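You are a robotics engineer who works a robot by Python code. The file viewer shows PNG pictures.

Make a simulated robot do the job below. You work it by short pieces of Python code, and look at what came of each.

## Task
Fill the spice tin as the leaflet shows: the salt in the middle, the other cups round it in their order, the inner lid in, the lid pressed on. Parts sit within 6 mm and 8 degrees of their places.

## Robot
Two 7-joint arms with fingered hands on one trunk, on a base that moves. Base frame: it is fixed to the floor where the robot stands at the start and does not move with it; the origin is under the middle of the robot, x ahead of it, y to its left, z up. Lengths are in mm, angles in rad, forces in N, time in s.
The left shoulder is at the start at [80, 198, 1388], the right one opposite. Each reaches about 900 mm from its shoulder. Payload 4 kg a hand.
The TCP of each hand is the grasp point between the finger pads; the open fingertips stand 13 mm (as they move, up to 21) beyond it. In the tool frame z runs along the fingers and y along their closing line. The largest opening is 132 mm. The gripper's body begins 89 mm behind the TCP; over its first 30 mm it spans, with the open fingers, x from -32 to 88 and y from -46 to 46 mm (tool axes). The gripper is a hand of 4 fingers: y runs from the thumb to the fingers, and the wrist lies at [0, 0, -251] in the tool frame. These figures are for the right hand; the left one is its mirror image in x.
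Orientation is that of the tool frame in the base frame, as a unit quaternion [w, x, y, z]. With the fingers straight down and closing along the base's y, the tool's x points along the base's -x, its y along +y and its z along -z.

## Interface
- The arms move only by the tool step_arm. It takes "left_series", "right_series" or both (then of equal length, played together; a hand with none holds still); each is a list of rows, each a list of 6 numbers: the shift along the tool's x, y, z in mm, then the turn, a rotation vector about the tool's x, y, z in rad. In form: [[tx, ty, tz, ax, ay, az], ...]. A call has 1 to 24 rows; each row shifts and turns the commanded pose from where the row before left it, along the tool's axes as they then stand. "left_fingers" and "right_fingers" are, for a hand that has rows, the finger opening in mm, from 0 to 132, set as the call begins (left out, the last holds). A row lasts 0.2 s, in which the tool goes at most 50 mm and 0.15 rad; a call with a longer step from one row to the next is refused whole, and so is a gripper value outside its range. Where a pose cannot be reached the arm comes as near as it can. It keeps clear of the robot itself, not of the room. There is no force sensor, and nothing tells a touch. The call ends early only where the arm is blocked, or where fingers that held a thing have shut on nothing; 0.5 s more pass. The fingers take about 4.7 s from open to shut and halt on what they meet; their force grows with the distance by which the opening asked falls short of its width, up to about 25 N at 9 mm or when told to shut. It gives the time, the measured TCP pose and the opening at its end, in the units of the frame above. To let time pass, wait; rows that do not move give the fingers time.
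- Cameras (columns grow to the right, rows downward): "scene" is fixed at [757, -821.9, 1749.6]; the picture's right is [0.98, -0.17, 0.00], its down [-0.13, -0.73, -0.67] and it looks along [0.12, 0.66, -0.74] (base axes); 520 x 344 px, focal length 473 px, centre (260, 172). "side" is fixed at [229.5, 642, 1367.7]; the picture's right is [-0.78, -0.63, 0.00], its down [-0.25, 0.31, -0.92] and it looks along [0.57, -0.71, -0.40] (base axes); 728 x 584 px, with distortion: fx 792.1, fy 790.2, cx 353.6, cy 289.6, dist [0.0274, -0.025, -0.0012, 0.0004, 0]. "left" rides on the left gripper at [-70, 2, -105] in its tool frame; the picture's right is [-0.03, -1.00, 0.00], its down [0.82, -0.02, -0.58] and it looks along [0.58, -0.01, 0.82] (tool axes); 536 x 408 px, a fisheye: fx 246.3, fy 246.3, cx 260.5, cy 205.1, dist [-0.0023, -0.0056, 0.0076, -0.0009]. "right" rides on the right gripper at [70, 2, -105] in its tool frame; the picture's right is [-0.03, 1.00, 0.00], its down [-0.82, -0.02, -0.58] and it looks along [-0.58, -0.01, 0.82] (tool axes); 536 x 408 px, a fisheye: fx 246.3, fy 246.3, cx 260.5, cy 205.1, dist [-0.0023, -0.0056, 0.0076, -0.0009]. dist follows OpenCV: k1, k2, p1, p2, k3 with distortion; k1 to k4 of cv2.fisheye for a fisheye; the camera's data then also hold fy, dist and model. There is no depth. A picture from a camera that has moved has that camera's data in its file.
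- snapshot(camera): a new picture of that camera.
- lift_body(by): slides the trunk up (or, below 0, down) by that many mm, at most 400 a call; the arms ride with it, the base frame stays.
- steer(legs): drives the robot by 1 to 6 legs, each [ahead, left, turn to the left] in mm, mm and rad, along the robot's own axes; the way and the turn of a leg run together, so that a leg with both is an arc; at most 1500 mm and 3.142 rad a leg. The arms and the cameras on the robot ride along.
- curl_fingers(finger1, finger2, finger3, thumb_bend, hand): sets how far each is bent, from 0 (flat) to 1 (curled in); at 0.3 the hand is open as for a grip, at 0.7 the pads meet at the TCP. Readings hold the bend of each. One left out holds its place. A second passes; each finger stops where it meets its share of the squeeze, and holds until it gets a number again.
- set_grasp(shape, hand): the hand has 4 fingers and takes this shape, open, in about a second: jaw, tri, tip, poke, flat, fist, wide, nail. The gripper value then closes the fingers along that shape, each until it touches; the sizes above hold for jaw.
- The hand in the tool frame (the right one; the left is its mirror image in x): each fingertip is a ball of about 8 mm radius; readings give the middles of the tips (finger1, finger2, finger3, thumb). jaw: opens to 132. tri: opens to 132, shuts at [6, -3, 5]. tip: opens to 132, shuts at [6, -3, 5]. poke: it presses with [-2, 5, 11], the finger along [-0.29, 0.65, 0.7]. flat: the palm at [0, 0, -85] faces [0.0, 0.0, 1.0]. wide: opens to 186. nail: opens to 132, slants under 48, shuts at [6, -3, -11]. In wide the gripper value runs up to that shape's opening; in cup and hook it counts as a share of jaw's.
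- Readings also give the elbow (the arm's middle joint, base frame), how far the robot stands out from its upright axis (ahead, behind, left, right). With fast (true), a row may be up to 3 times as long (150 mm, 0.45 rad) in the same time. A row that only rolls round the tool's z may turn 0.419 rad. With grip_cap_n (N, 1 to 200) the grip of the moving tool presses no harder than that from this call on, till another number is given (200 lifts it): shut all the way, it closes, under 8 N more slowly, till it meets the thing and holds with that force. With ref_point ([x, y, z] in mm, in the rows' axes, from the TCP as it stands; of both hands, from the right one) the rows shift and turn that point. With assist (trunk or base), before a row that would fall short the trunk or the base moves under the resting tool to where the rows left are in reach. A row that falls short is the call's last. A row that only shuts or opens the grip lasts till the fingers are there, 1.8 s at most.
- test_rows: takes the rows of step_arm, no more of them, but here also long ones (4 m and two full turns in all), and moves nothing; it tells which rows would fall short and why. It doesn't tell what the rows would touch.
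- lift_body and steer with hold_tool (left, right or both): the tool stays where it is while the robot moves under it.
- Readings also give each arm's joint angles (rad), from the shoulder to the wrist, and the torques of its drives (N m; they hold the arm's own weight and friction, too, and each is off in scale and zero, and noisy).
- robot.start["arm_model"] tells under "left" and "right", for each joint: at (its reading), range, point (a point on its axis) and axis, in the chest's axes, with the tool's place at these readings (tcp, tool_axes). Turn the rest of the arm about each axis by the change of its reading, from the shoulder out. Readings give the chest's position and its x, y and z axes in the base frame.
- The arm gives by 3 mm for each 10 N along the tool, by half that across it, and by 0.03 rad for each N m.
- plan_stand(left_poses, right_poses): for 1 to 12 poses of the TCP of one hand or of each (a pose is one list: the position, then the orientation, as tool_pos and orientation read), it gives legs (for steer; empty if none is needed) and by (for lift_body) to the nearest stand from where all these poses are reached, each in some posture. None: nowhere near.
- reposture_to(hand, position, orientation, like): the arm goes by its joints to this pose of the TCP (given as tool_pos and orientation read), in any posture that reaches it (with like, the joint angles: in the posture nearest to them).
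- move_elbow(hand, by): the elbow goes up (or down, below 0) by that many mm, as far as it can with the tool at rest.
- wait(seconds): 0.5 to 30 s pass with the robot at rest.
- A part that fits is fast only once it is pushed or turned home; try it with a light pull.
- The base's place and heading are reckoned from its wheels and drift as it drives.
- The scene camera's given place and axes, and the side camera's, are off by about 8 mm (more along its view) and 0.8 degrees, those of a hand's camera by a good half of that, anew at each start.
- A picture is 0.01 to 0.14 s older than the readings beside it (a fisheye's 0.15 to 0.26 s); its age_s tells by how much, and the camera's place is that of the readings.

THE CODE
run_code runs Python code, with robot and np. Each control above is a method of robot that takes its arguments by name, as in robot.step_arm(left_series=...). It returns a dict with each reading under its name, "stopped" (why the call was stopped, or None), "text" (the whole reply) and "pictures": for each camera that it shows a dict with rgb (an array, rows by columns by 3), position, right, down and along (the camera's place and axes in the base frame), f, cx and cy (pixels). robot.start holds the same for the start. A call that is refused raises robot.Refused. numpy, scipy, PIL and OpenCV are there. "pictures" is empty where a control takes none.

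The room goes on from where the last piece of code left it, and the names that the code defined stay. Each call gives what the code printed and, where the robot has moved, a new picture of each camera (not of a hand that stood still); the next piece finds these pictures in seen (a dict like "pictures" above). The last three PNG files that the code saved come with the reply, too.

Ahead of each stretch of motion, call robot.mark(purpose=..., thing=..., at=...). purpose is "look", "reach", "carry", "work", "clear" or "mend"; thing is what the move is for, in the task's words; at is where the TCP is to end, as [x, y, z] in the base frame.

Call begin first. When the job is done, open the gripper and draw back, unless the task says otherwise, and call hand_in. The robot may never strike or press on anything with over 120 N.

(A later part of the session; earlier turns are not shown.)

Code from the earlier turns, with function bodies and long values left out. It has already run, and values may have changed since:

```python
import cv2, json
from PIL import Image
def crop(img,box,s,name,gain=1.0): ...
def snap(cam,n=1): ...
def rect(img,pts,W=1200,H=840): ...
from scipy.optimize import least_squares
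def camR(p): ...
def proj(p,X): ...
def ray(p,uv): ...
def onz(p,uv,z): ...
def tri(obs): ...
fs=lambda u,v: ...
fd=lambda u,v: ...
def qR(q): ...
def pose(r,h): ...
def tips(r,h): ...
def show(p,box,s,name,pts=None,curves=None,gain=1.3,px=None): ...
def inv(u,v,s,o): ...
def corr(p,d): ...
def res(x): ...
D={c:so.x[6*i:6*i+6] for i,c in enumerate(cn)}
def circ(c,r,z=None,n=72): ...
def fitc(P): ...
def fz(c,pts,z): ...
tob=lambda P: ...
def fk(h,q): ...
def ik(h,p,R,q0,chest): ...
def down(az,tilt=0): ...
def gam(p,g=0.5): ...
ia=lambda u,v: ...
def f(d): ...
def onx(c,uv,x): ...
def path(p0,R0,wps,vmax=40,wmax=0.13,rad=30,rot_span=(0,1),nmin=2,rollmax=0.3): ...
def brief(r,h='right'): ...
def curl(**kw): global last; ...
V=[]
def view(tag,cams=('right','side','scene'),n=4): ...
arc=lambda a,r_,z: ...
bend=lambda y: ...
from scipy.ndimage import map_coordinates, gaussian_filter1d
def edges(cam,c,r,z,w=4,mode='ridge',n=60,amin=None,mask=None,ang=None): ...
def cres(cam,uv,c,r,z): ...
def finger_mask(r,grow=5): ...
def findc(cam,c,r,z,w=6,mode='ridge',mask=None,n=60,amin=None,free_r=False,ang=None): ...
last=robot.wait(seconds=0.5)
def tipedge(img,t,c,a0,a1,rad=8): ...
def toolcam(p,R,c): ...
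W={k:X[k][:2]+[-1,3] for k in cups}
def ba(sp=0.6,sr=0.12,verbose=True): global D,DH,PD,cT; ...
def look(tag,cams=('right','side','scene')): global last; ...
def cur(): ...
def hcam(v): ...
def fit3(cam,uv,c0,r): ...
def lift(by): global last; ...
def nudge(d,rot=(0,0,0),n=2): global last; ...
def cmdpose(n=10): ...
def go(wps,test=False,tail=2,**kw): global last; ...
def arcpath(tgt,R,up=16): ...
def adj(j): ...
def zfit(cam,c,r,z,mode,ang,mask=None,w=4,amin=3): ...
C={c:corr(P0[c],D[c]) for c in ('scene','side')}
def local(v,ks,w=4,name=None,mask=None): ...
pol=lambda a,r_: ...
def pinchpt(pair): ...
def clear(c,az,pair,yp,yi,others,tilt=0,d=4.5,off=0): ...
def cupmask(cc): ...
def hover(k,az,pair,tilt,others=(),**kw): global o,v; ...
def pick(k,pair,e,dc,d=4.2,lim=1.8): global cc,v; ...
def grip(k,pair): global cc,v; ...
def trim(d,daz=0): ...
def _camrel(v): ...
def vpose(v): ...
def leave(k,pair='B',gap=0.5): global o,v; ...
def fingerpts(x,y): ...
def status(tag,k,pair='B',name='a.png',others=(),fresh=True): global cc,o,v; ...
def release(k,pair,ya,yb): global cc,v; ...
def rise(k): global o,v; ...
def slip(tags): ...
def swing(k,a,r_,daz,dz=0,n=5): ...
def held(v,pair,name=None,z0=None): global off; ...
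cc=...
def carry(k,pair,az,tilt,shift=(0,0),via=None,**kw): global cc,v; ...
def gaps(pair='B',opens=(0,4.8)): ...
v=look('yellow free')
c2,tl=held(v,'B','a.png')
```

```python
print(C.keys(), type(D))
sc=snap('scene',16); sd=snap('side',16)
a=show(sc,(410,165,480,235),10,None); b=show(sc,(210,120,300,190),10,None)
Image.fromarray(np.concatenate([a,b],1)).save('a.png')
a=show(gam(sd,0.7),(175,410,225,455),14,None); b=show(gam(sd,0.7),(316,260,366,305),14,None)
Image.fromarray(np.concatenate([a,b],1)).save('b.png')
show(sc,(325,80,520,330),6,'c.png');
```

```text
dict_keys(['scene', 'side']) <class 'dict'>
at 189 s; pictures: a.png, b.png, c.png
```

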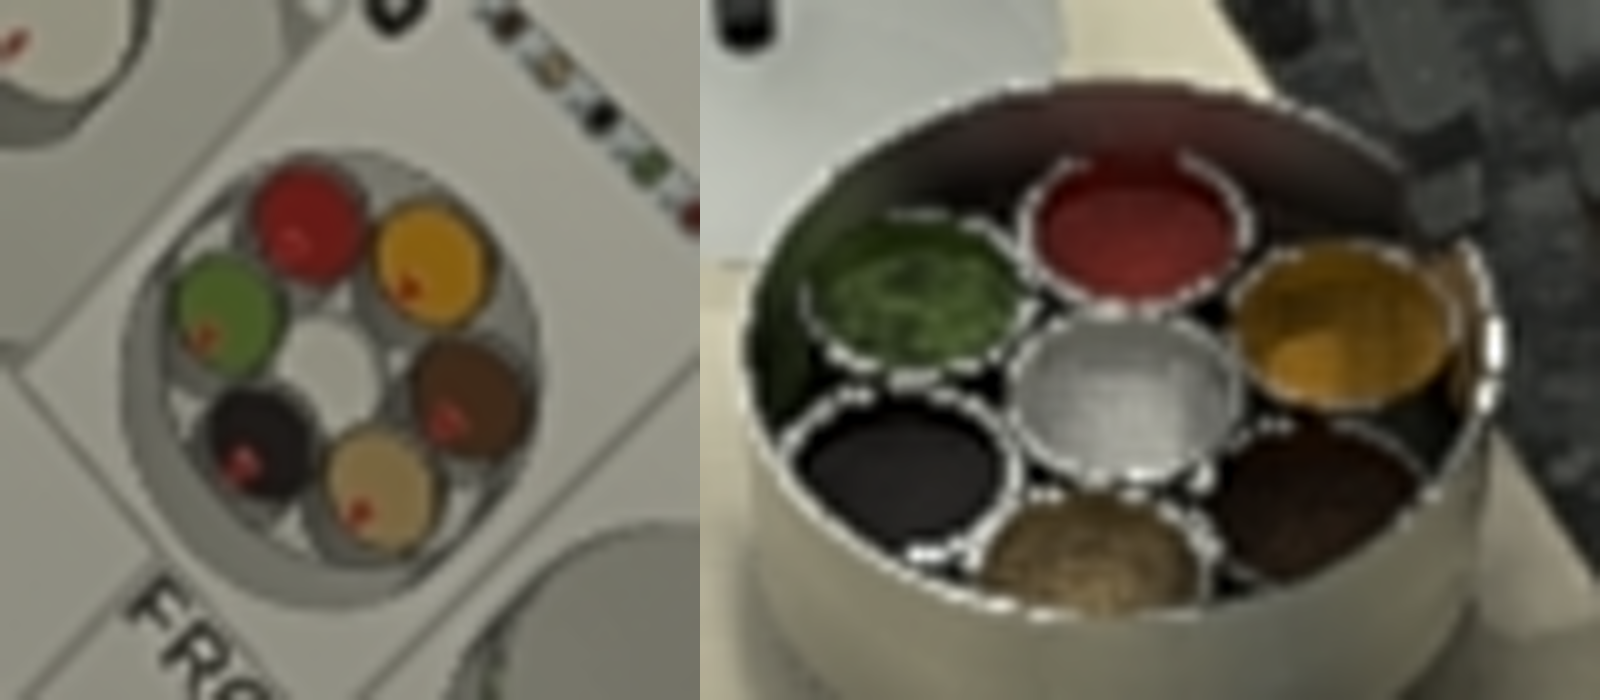

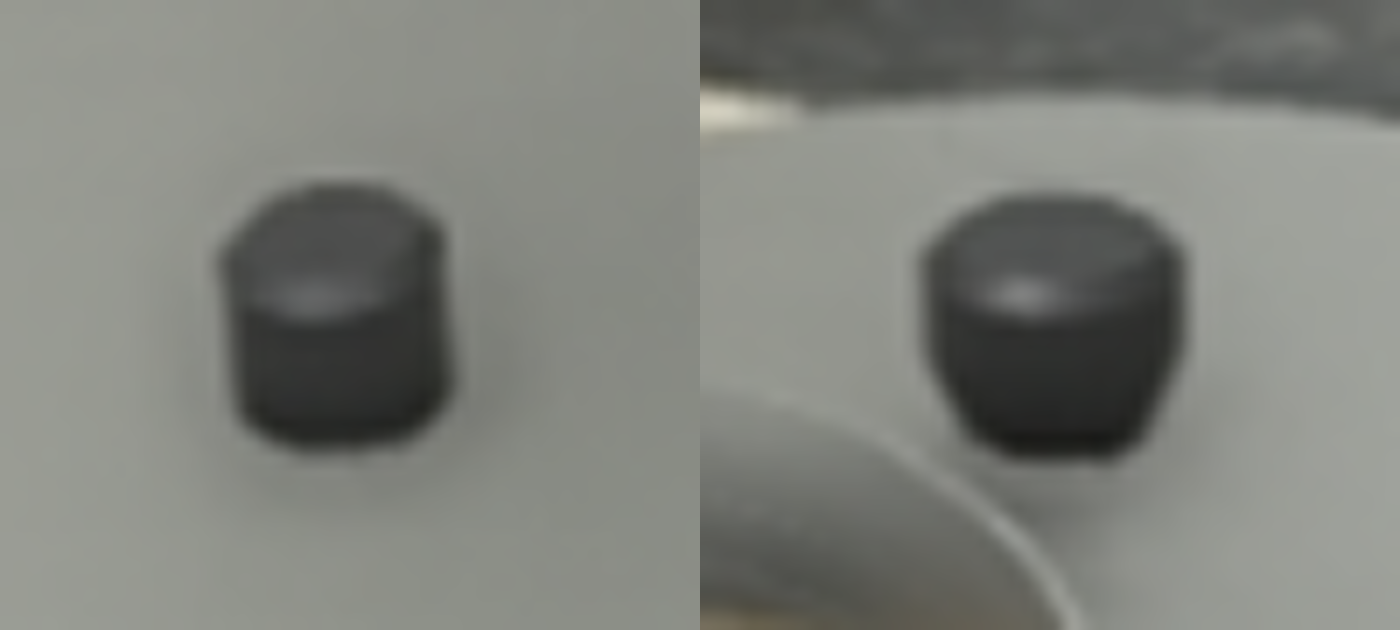

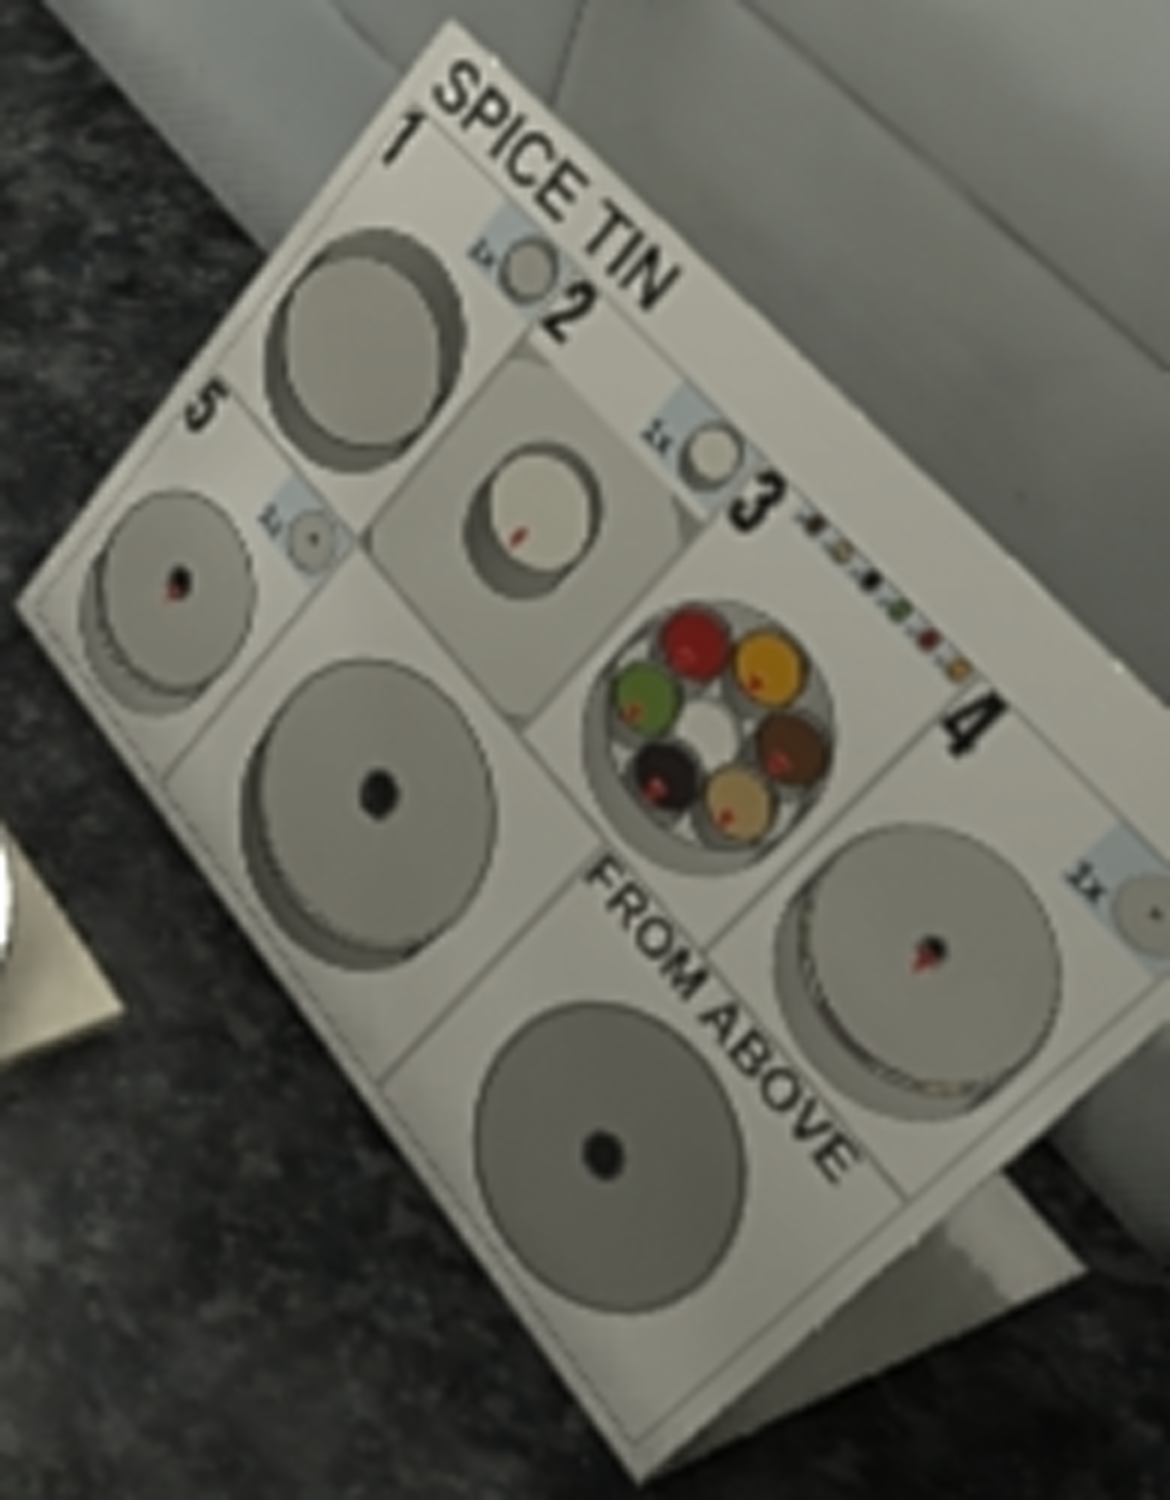

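```python
W['inner']=np.array([816.,175]); W['lid']=np.array([931.,-211])
tiles=[];tl2=[];idx=[];idx2=[]
for i,vv in enumerate(V):
    if 'right' not in vv: continue
    cam=hcam(vv); m=finger_mask(vv['r'],6)
    for k,z,T,I in (('inner',861,tiles,idx),('lid',876,tl2,idx2)):
        q=proj(cam,np.r_[W[k],z])[0]
        if 25<q[0]<510 and 25<q[1]<350 and not m[int(q[1]),int(q[0])]:
            x,y=int(q[0]),int(q[1]); t=show(gam(cam,0.7),(x-20,y-20,x+20,y+20),5,None,pts=[np.r_[W[k],z]]); cv2.putText(t,str(i),(2,14),0,0.5,(255,0,0)); T.append(t); I.append(i)
print(idx,idx2)
def grid(T,n=8):
    T=list(T)
    while len(T)%n: T.append(np.zeros_like(T[0]))
    return np.concatenate([np.concatenate(T[i:i+n],1) for i in range(0,len(T),n)],0)
Image.fromarray(grid(tiles)).save('a.png'); Image.fromarray(grid(tl2)).save('b.png')
for i in sorted(set(idx+idx2)): 
    p,R=vpose(V[i]); print(i,V[i]['tag'],p,round(np.degrees(np.arctan2(R[1,0],R[0,0]))%360))
```

```text
[0, 1, 2, 3, 5, 6, 10, 23, 24, 25, 26, 27, 28, 29, 30, 31, 35, 50, 51, 52, 53, 54, 55, 56, 59, 76, 79] [0, 1, 6, 7, 8, 9, 10, 23, 26, 36, 37, 38, 39, 40, 41, 42, 43, 44, 45, 46, 47, 48, 49, 60, 64, 65, 66, 67, 68, 69, 70]
0 after drive [ 713.54 -256.47  986.98] 180
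1 start right open [ 710.76 -257.17  987.68] 180
2 over salt [ 755.48 -116.42  943.86] 283
3 over salt, settled [ 756.15 -116.67  943.68] 283
5 out of salt [ 750.38 -112.4   931.67] 283
6 over salt 2 [ 786.97 -145.86  967.58] 275
7 at salt 2 [ 789.4  -150.77  891.87] 275
8 at salt 3 [ 788.59 -147.85  892.04] 275
9 salt gripped [ 788.48 -147.84  891.99] 275
10 salt lifted [ 788.61 -148.19  968.21] 275
23 over brown [744.26 -72.23 968.19] 235
24 at brown [743.08 -72.78 893.57] 235
25 brown gripped [743.26 -72.73 893.49] 235
26 brown lifted [744.95 -71.61 969.85] 235
27 brown over slot [938.25 -74.5  968.39] 311
28 brown half down [938.39 -73.88 942.05] 311
29 brown down [937.93 -74.24 897.74] 311
30 brown released [937.95 -74.27 897.69] 311
31 above brown [938.32 -74.31 966.94] 311
35 tan lifted [672.   171.04 972.31] 250
36 tan over slot [860.8  -90.37 971.6 ] 243
37 tan half down [860.83 -91.01 945.52] 244
38 w [859.83 -90.19 944.14] 244
39 tan down [859.23 -90.49 898.93] 244
40 tan down [859.23 -90.49 898.93] 244
41 tan released [859.56 -90.95 898.57] 244
42 tan free [859.26 -90.15 898.48] 245
43 tan pushed [858.53 -90.05 897.77] 244
44 tan pushed [858.85 -90.47 897.88] 244
45 above tan [860.02 -89.11 969.89] 244
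46 over black [ 757.54 -206.66  972.23] 163
47 at black [ 757.47 -206.62  896.25] 163
48 black gripped [ 758.55 -205.86  897.38] 163
49 black lifted [ 756.1  -205.81  970.15] 163
50 black over slot [811.64 -30.18 971.41] 184
51 black half down [811.29 -29.95 944.59] 184
52 black down [812.53 -34.08 902.43] 184
53 black down 2 [813.44 -32.01 900.07] 184
54 black released [813.41 -32.06 900.32] 184
55 above black [812.95 -32.28 971.22] 184
56 over green [689.99  99.61 973.7 ] 145
59 green lifted [690.48  99.34 974.09] 145
60 green over slot [840.59  43.06 973.46] 121
64 above green [835.42  40.11 969.83] 129
65 over red [ 803.44 -275.45  973.29] 235
66 at red [ 803.21 -276.25  894.03] 235
67 red gripped [ 803.21 -275.41  895.05] 235
68 w [ 803.14 -275.36  895.04] 235
69 w [ 803.13 -275.3   895.04] 235
70 red lifted [ 802.98 -274.32  971.55] 235
76 over yellow [717.47  -2.38 973.37] 243
79 yellow lifted [718.74  -0.62 972.88] 243
at 189 s; pictures: a.png, b.png
```

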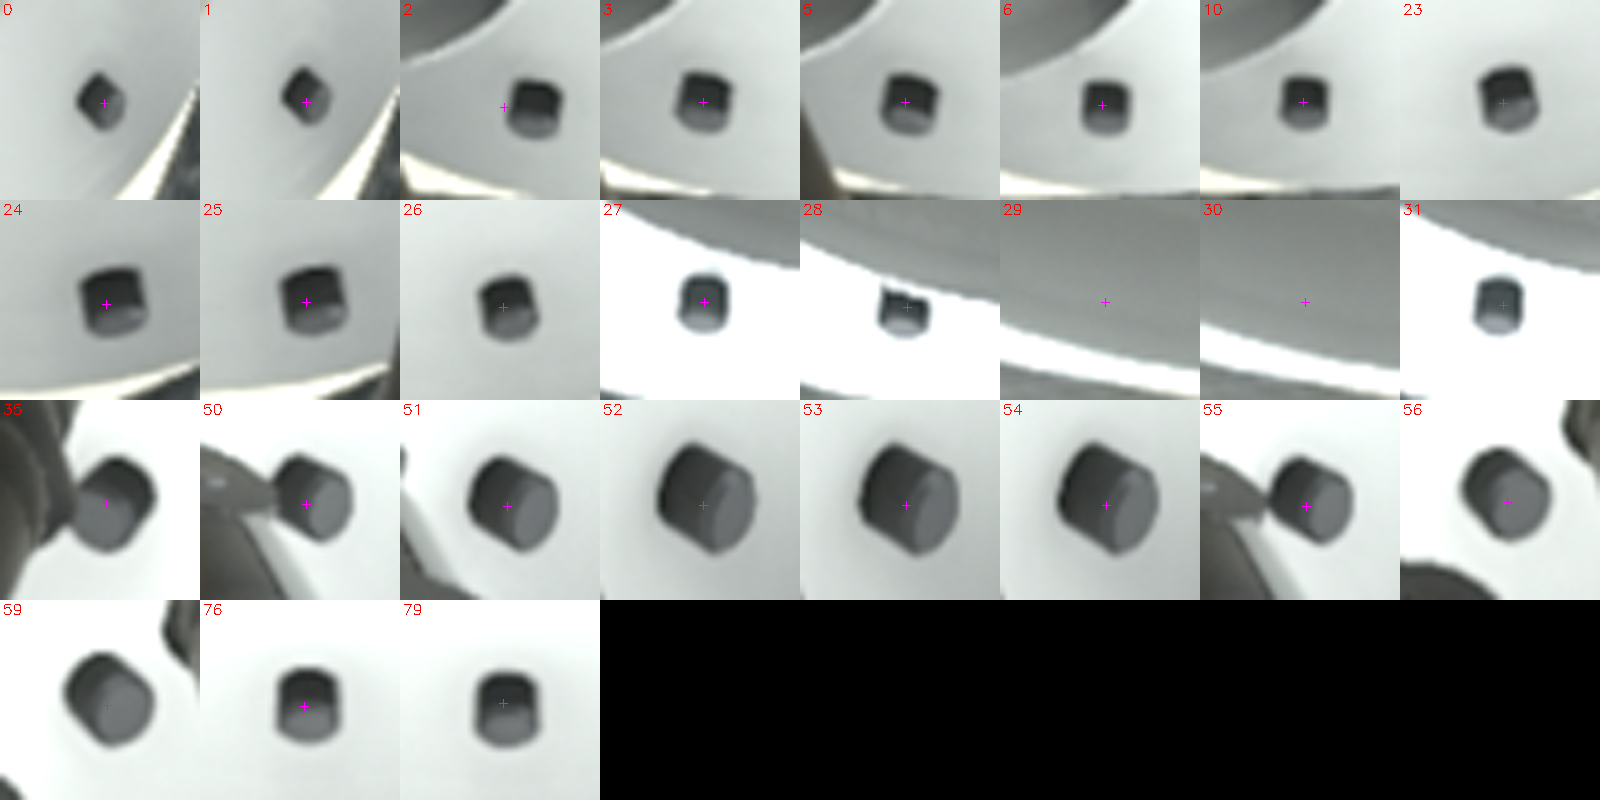

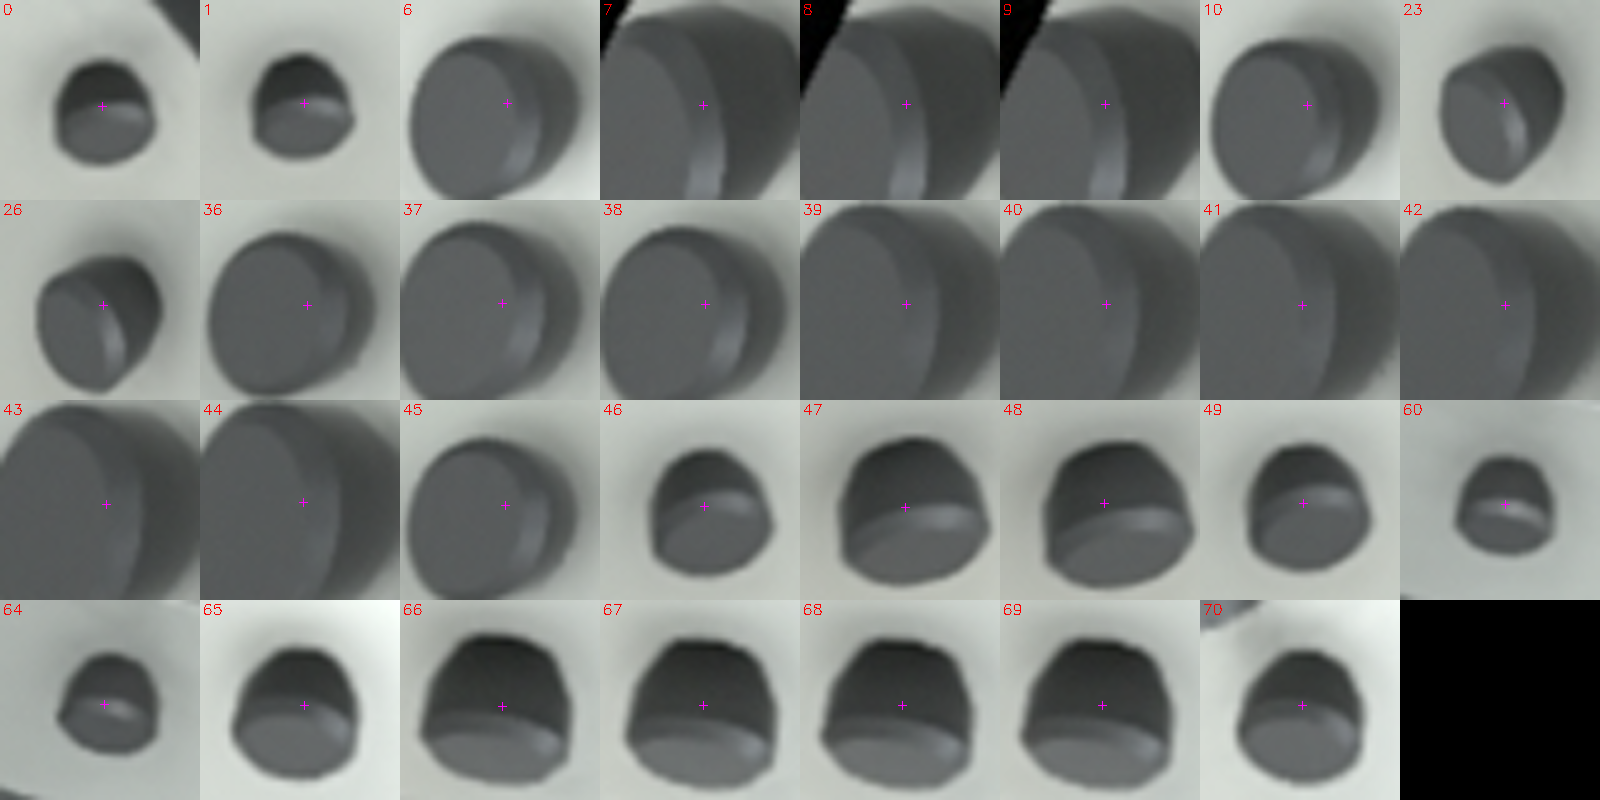

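```python
def sil(cam,X,rmax,mask=None,n=40):
    "outline of a dark knob round the point X"
    q=proj(cam,X)[0]; g=np.asarray(cam['rgb'],np.float32).mean(2); L=cam['f']*rmax/np.linalg.norm(X-cam['position'])*1.15+2; s=np.arange(1,L+2,0.1); out=[]
    for a in np.linspace(0,2*np.pi,n,endpoint=False):
        m=np.array([np.cos(a),np.sin(a)]); pr=map_coordinates(g,[q[1]+s*m[1],q[0]+s*m[0]],order=1,mode='nearest'); d=np.gradient(gaussian_filter1d(pr,6))*10; i=d.argmax()
        e=q+s[i]*m
        if 3<i<len(s)-4 and d[i]>12 and (mask is None or not mask[int(e[1]),int(e[0])]): out.append(e)
    return np.array(out).reshape(-1,2)
def sres(cam,uv,c,prof):
    P=proj(cam,np.concatenate([circ(c,r,z,36) for r,z in prof])); a=np.linspace(0,2*np.pi,90,endpoint=False); N=np.c_[np.cos(a),np.sin(a)]
    return (uv@N.T-(P@N.T).max(0)).max(1)
obs=[(hcam(V[i]),sil(hcam(V[i]),np.r_[W['inner'],861.5],13,finger_mask(V[i]['r'],3))) for i in (23,24,26,35,50,51,52,54,55,56,59,76,79)]
s=least_squares(lambda x:np.concatenate([sres(c,u-x[5+2*j:7+2*j],x[:2],[(x[2],x[3]),(x[2],x[4]-1.2),(x[2]-1.2,x[4])]) for j,(c,u) in enumerate(obs)]+[x[5:]*0.4]),np.r_[W['inner'],8.5,854,869,np.zeros(2*len(obs))],loss='cauchy',f_scale=0.4)
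print('inner knob',s.x[:5],np.std(s.fun),s.x[5:].reshape(-1,2).T)
KI=s.x[:5].copy()
obs=[(hcam(V[i]),sil(hcam(V[i]),np.r_[W['lid'],877.5],19,finger_mask(V[i]['r'],3))) for i in (6,10,23,26,36,38,40,45,46,47,48,49,60,65,66,68,70)]
s=least_squares(lambda x:np.concatenate([sres(c,u-x[7+2*j:9+2*j],x[:2],[(x[5],x[3]),(x[2],x[6]),(x[2],x[4]-2),(x[2]-2,x[4])]) for j,(c,u) in enumerate(obs) if len(u)]+[x[7:]*0.4]),np.r_[W['lid'],13,866,888,10,880,np.zeros(2*len(obs))],loss='cauchy',f_scale=0.4)
print('lid knob',s.x[:7],np.std(s.fun),s.x[7:].reshape(-1,2).T)
KL=s.x[:7].copy()
for i in (35,51,52,56,76,79):
    cam=hcam(V[i]); o_=findc(cam,KI[:2],90,854,w=4,mode='abs',mask=finger_mask(V[i]['r'],6),n=180,free_r=True)
    print(i,o_ and (o_['c'],o_['r'],len(o_['uv']),o_['rms']))
show(hcam(V[56]),(0,0,536,408),2.5,'a.png',curves=[circ(KI,90,854)]); show(hcam(V[47]),(100,200,436,380),4.5,'b.png',curves=[circ(KL,95,866),circ(KL,95,853)]); show(hcam(V[8]),(0,0,300,380),3.5,'c.png');
```

```text
inner knob [814.49 175.49   8.48 854.87 869.08] 0.15976591660393513 [[-0.04  0.26 -0.03 -0.11  0.13  0.44 -0.41 -0.59  0.3  -0.2   0.34 -0.35 -0.55]
 [-0.72 -0.57  0.36  0.13 -0.26  0.59  0.01 -0.02 -0.23 -0.67 -0.1  -0.12  1.19]]
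lid knob [ 932.33 -209.86   14.42  865.88  887.82   10.34  875.44] 0.21353853673488754 [[ 0.3   0.43  0.34  0.1  -0.81 -0.18 -0.25 -0.24 -0.43 -0.49  0.63 -0.74 -0.91 -1.   -0.57 -0.3   0.36]
 [ 0.94  0.85 -0.63  0.88 -0.06  0.68 -0.28  1.12 -0.12 -0.45  0.9  -0.61 -0.41 -0.38 -1.13 -0.05  0.32]]
35 (array([815.32, 176.33]), np.float64(89.65277467146055), 61, 0.23077480272752804)
51 (array([815.22, 177.17]), np.float64(89.35398771998105), 90, 0.1790161088650232)
52 (array([814.6 , 175.78]), np.float64(89.0811201562415), 82, 0.17640020730334882)
56 (array([813.41, 175.81]), np.float64(88.3617793740974), 80, 0.18058531197376781)
76 (array([815.63, 176.01]), np.float64(89.18027764412857), 138, 0.1847745266598363)
79 (array([817.02, 178.34]), np.float64(89.38538264435758), 112, 0.22638950619070677)
at 189 s; pictures: a.png, b.png, c.png
```

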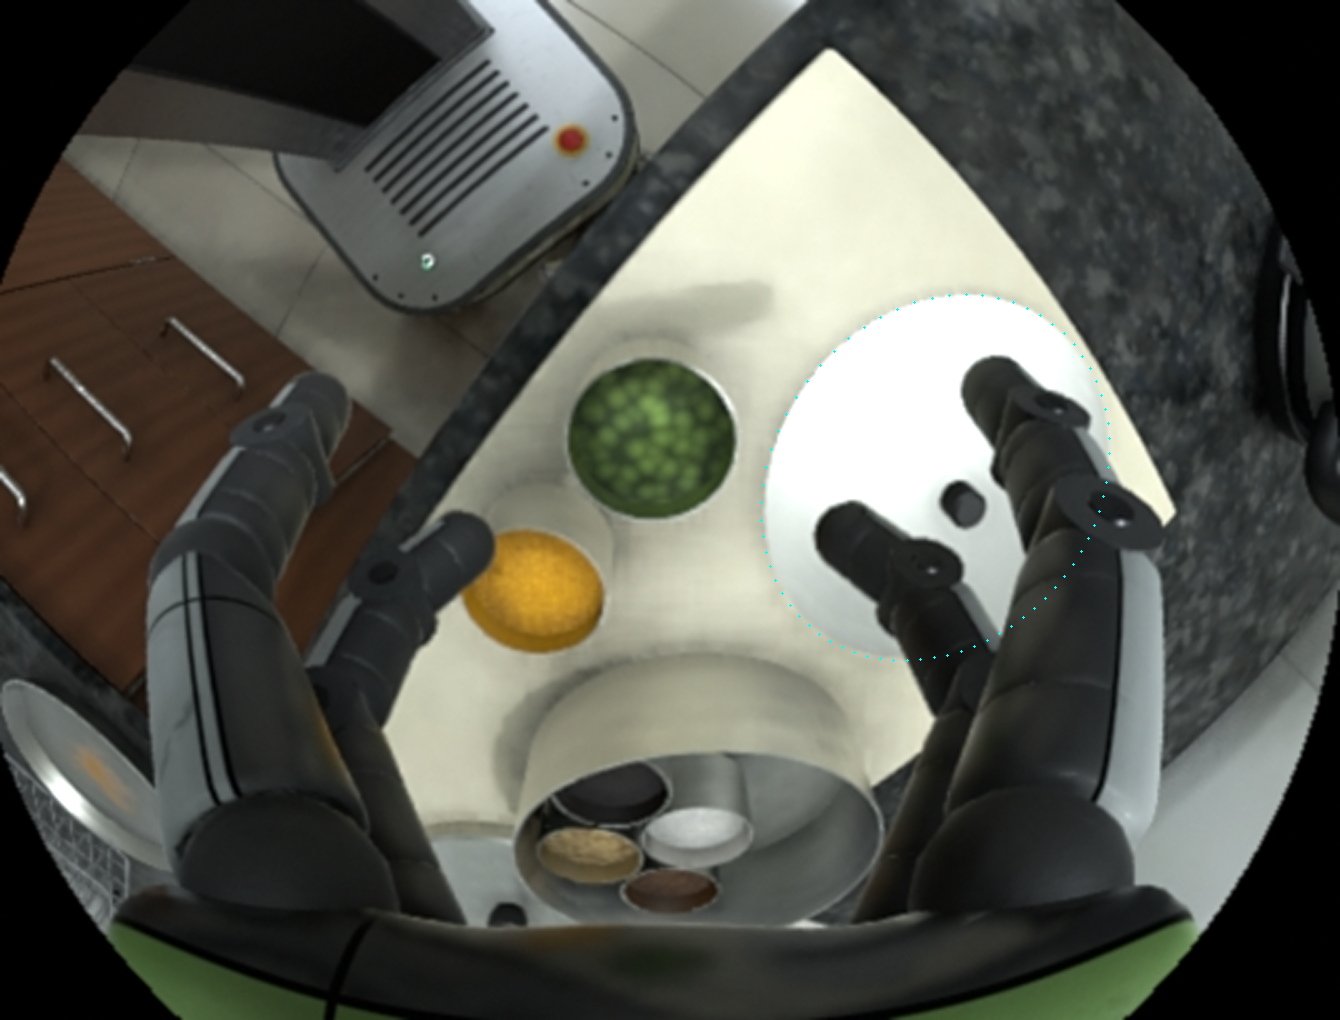

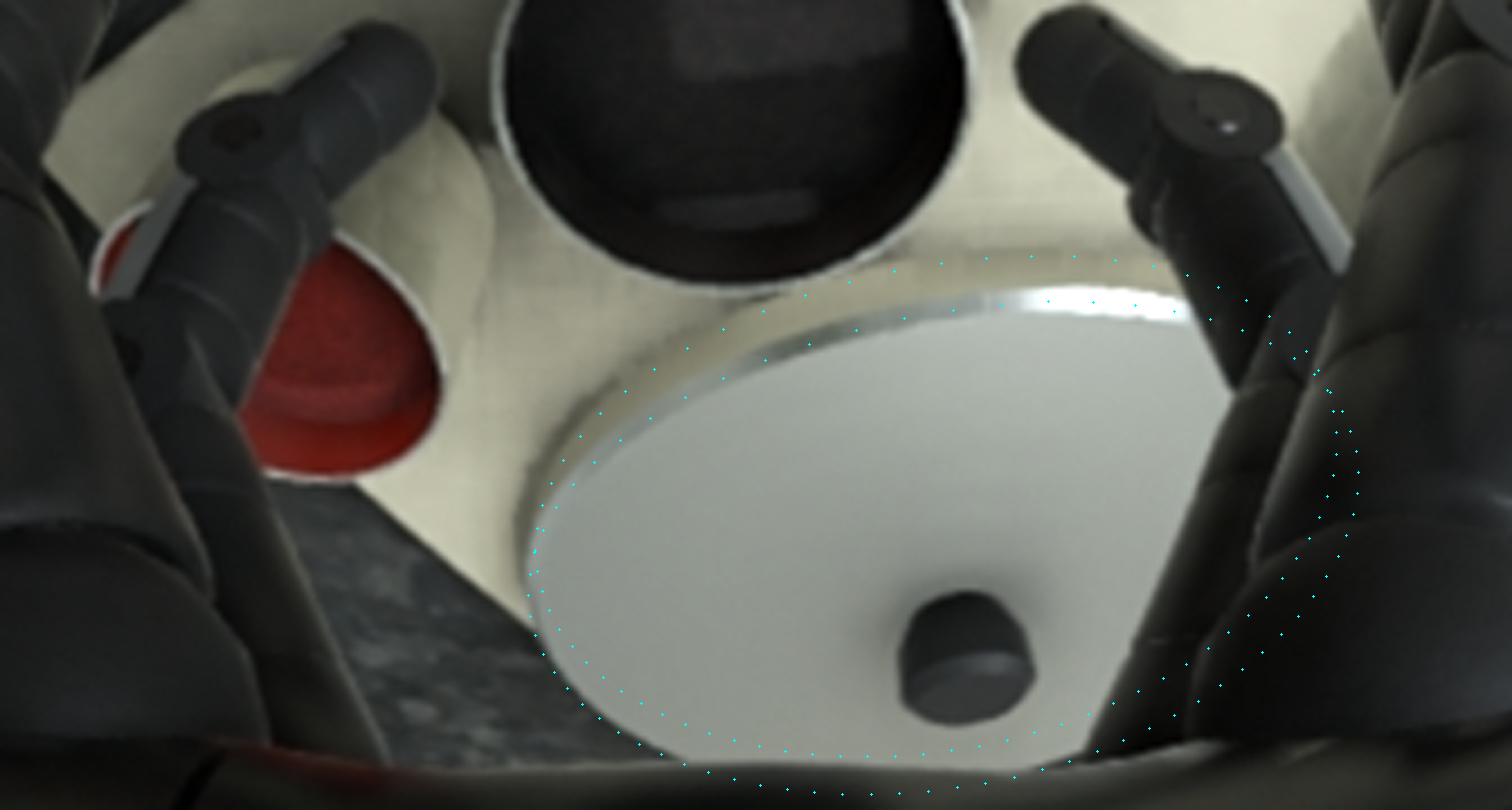

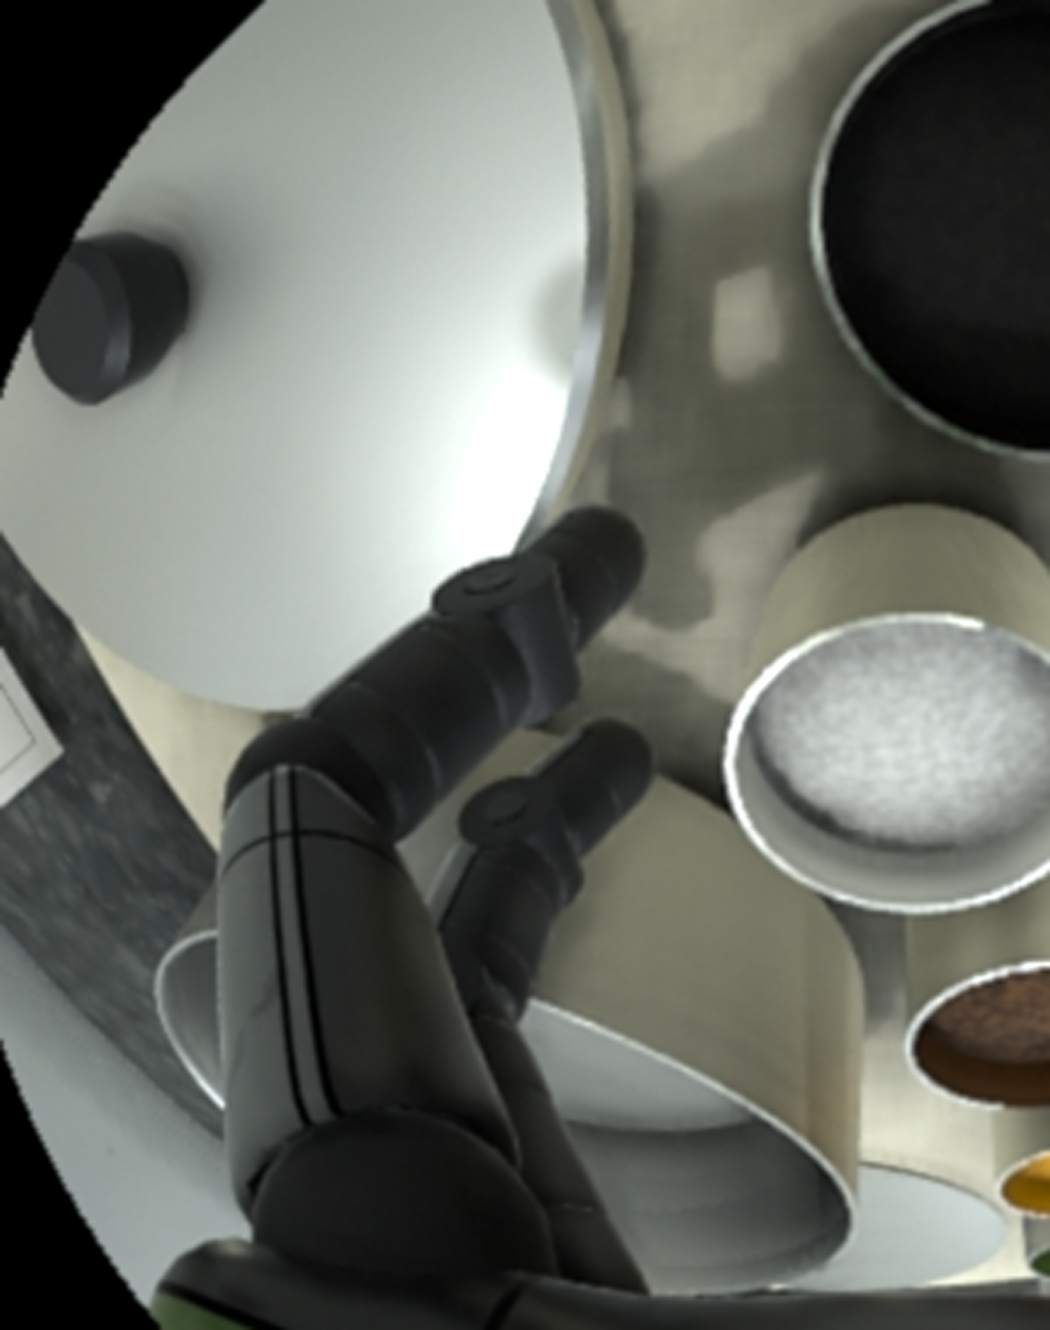

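```python
W['inner']=np.array([815.0,175.8]); W['lid']=KL[:2].copy()
def go(wps,test=False,tail=2,fingers=None,**kw):
    global last
    h='right'; p,R,_=cmdpose(14); rows=path(p,R,wps,**kw)
    tr=rows if len(rows)<=24 else path(p,R,wps,**{**kw,'vmax':200,'wmax':1,'nmin':24})
    t=robot.test_rows(right_series=tr.tolist())['text']
    if test: print(len(rows),t); return
    if not t.startswith('every row'): raise RuntimeError(t)
    rows=np.r_[rows,np.zeros((tail,6))]
    for i in range(0,len(rows),24):
        last=robot.step_arm(right_series=rows[i:i+24].tolist(),**({'right_fingers':fingers} if fingers is not None and i==0 else {}))
        if last['stopped'] or 'short' in last['text'] or 'blocked' in last['text']: brief(last,h); raise RuntimeError(last['text'])
    brief(last,h); e=pose(last,h)[0]-np.array(wps[-1][0]); print('   rows',len(rows),'err',e)
    if np.linalg.norm(e)>8: raise RuntimeError('off target')
    return last
Ri=down(14,-10); pB=pinchpt('B')
over=np.r_[W['inner'],950]-Ri@pB; at=np.r_[W['inner'],864]-Ri@pB; otin=np.r_[W['tin'],950]-Ri@pB
go([(over,Ri)],test=True); go([(over,None),(otin,Ri)],test=True)
robot.mark(purpose='reach',thing='inner lid',at=at.tolist())
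p=cur()[0]
go([((p+over)/2+[0,0,8],None),(over,Ri)],fingers=44,vmax=28,tail=3)
v=look('over inner'); brief(last)
def knob(v,k,prof,c0,name=None,rmax=13):
    cam=hcam(v); zs=[z for r,z in prof]; uv=sil(cam,np.r_[c0[:2],(min(zs)+max(zs))/2],rmax,finger_mask(v['r'],2))
    s=least_squares(lambda x:sres(cam,uv,x,prof),np.array(c0[:2],float),loss='cauchy',f_scale=0.4); return s.x,uv,float(np.std(s.fun))
PI=[(8.5,854.7),(8.5,867.8),(7.3,869.0)]
kc,uv,sd_=knob(v,'inner',PI,W['inner']); cam=hcam(v); o_=findc(cam,kc,89.2,854.3,w=4,mode='abs',mask=finger_mask(v['r'],6),n=180,free_r=True)
p,R=cur(); print('knob',kc,len(uv),sd_,'disc',o_['c'],o_['r'],len(o_['uv']),o_['rms'],'pinch',p+R@pB, fit3(cam,o_['uv'],np.r_[o_['c'],854.3],89.2))
show(cam,(0,0,536,408),2.5,'a.png',px=list(uv)+list(o_['uv']));
```

```text
8 every row is in reach
right fingertips at the last pose, as now bent (base frame): [[866.0, 119.0, 956.0], [824.0, 141.0, 950.0], [805.0, 216.0, 949.0], [833.0, 253.0, 955.0]]
13 every row is in reach
right fingertips at the last pose, as now bent (base frame): [[939.0, -74.0, 957.0], [897.0, -52.0, 950.0], [878.0, 23.0, 950.0], [906.0, 60.0, 955.0]]
t 192.2 stop None pos [834.8 181.1 956.5] az 13.8 lean [9.5 2.3] q [-0.768, 0.312, 0.881, 0.389, 2.527, 1.721, -1.564] chest z 1425.0
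   tips [[17.6, 30.2, 5.0], [-17.0, 29.9, 5.4], [-18.2, -29.7, 4.6], [17.7, -30.7, 5.1]] [0.57, 0.57, 0.57, 0.56]
   rows 14 err [ 3.44  1.22 -1.55]
t 192.8 stop None pos [834.8 181.1 956.5] az 13.8 lean [9.5 2.3] q [-0.766, 0.312, 0.881, 0.389, 2.527, 1.721, -1.566] chest z 1425.0
   tips [[17.6, 30.2, 5.0], [-17.0, 29.9, 5.4], [-18.2, -29.7, 4.6], [17.7, -30.7, 5.1]] [0.57, 0.57, 0.57, 0.56]
knob [815.33 176.69] 40 0.13708625601278177 disc [815.34 176.82] 88.83086681629666 101 0.1328862087837026 pinch [817.72 177.25 948.8 ] (array([815.18, 176.86, 853.16]), array([0.28, 0.18]), 0.13392779334452576)
at 193 s; pictures: scene, right, side, a.png
```

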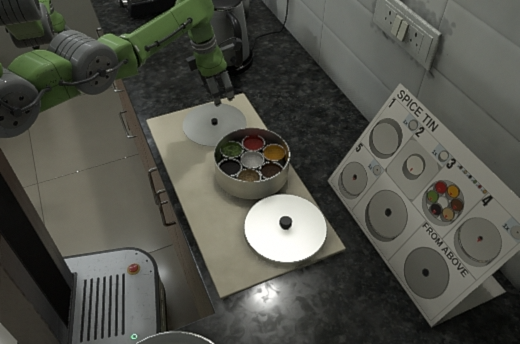

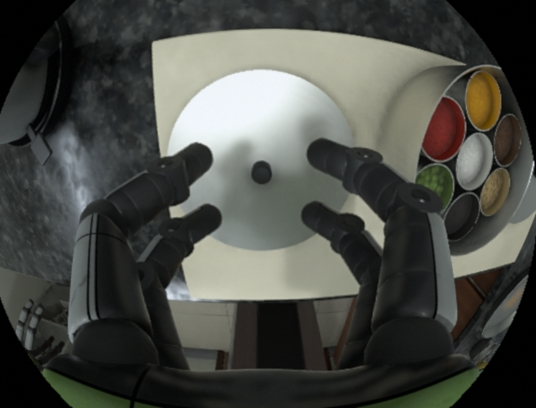

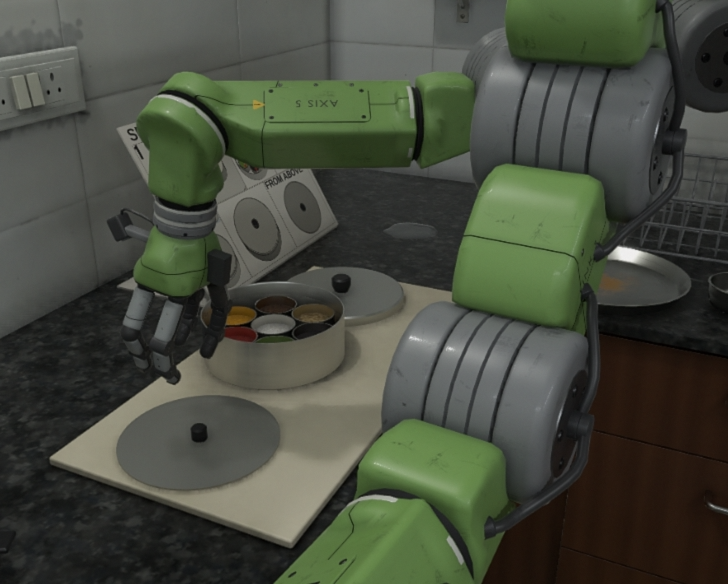

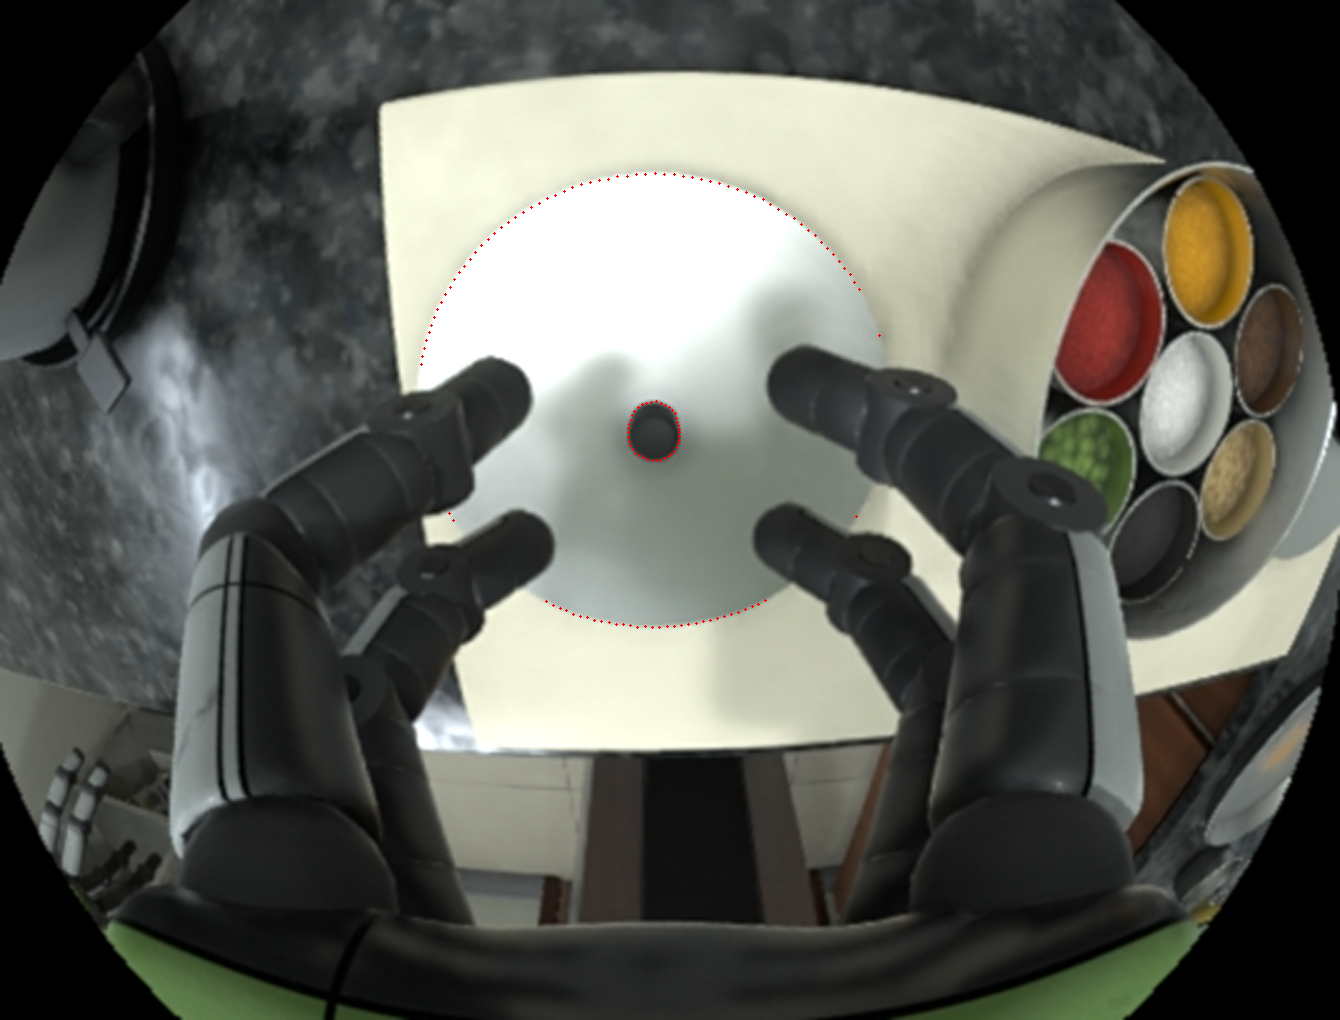

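```python
W['inner']=kc.copy()
lift(-84)
def disc(v,name=None,z=854.3):
    kc,uv,sd_=knob(v,'inner',PI,W['inner']); cam=hcam(v); o_=findc(cam,kc,89.2,z,w=5,mode='abs',mask=finger_mask(v['r'],6),n=180,free_r=True)
    p,R=vpose(v); q,tl,sd2=fit3(cam,o_['uv'],np.r_[o_['c'],z],89.0); print('knob',kc,len(uv),round(sd_,2),'disc',q,tl,len(o_['uv']),round(sd2,2),'pinch',p+R@pB,'cmd',cmdpose(20)[0]+R@pB)
    if name: show(cam,(0,0,536,408),2.5,name,px=list(uv)+list(o_['uv']))
    return kc,q
v=look('at inner'); kc,q=disc(v,'a.png'); show(gam(v['side'],0.7),(130,370,270,470),9,'b.png');
```

```text
t 194.3 stop None pos [833.1 180.5 873.3] az 13.8 lean [9.5 2.3] q [-0.766, 0.311, 0.89, 0.375, 2.531, 1.712, -1.56] chest z 1342.5
   tips [[17.6, 30.2, 5.0], [-17.0, 29.9, 5.4], [-18.2, -29.7, 4.6], [17.7, -30.7, 5.1]] [0.57, 0.57, 0.57, 0.56]
   lifted [ -1.7  -0.6 -83.2] in 1.5 [-752.0, 88.0]
knob [814.64 176.86] 33 0.32 disc [814.41 176.63 854.51] [-0.11 -0.01] 103 0.12 pinch [816.83 177.03 866.2 ] cmd [817.91 177.27 865.96]
at 195 s; pictures: scene, right, left, side, a.png, b.png
```

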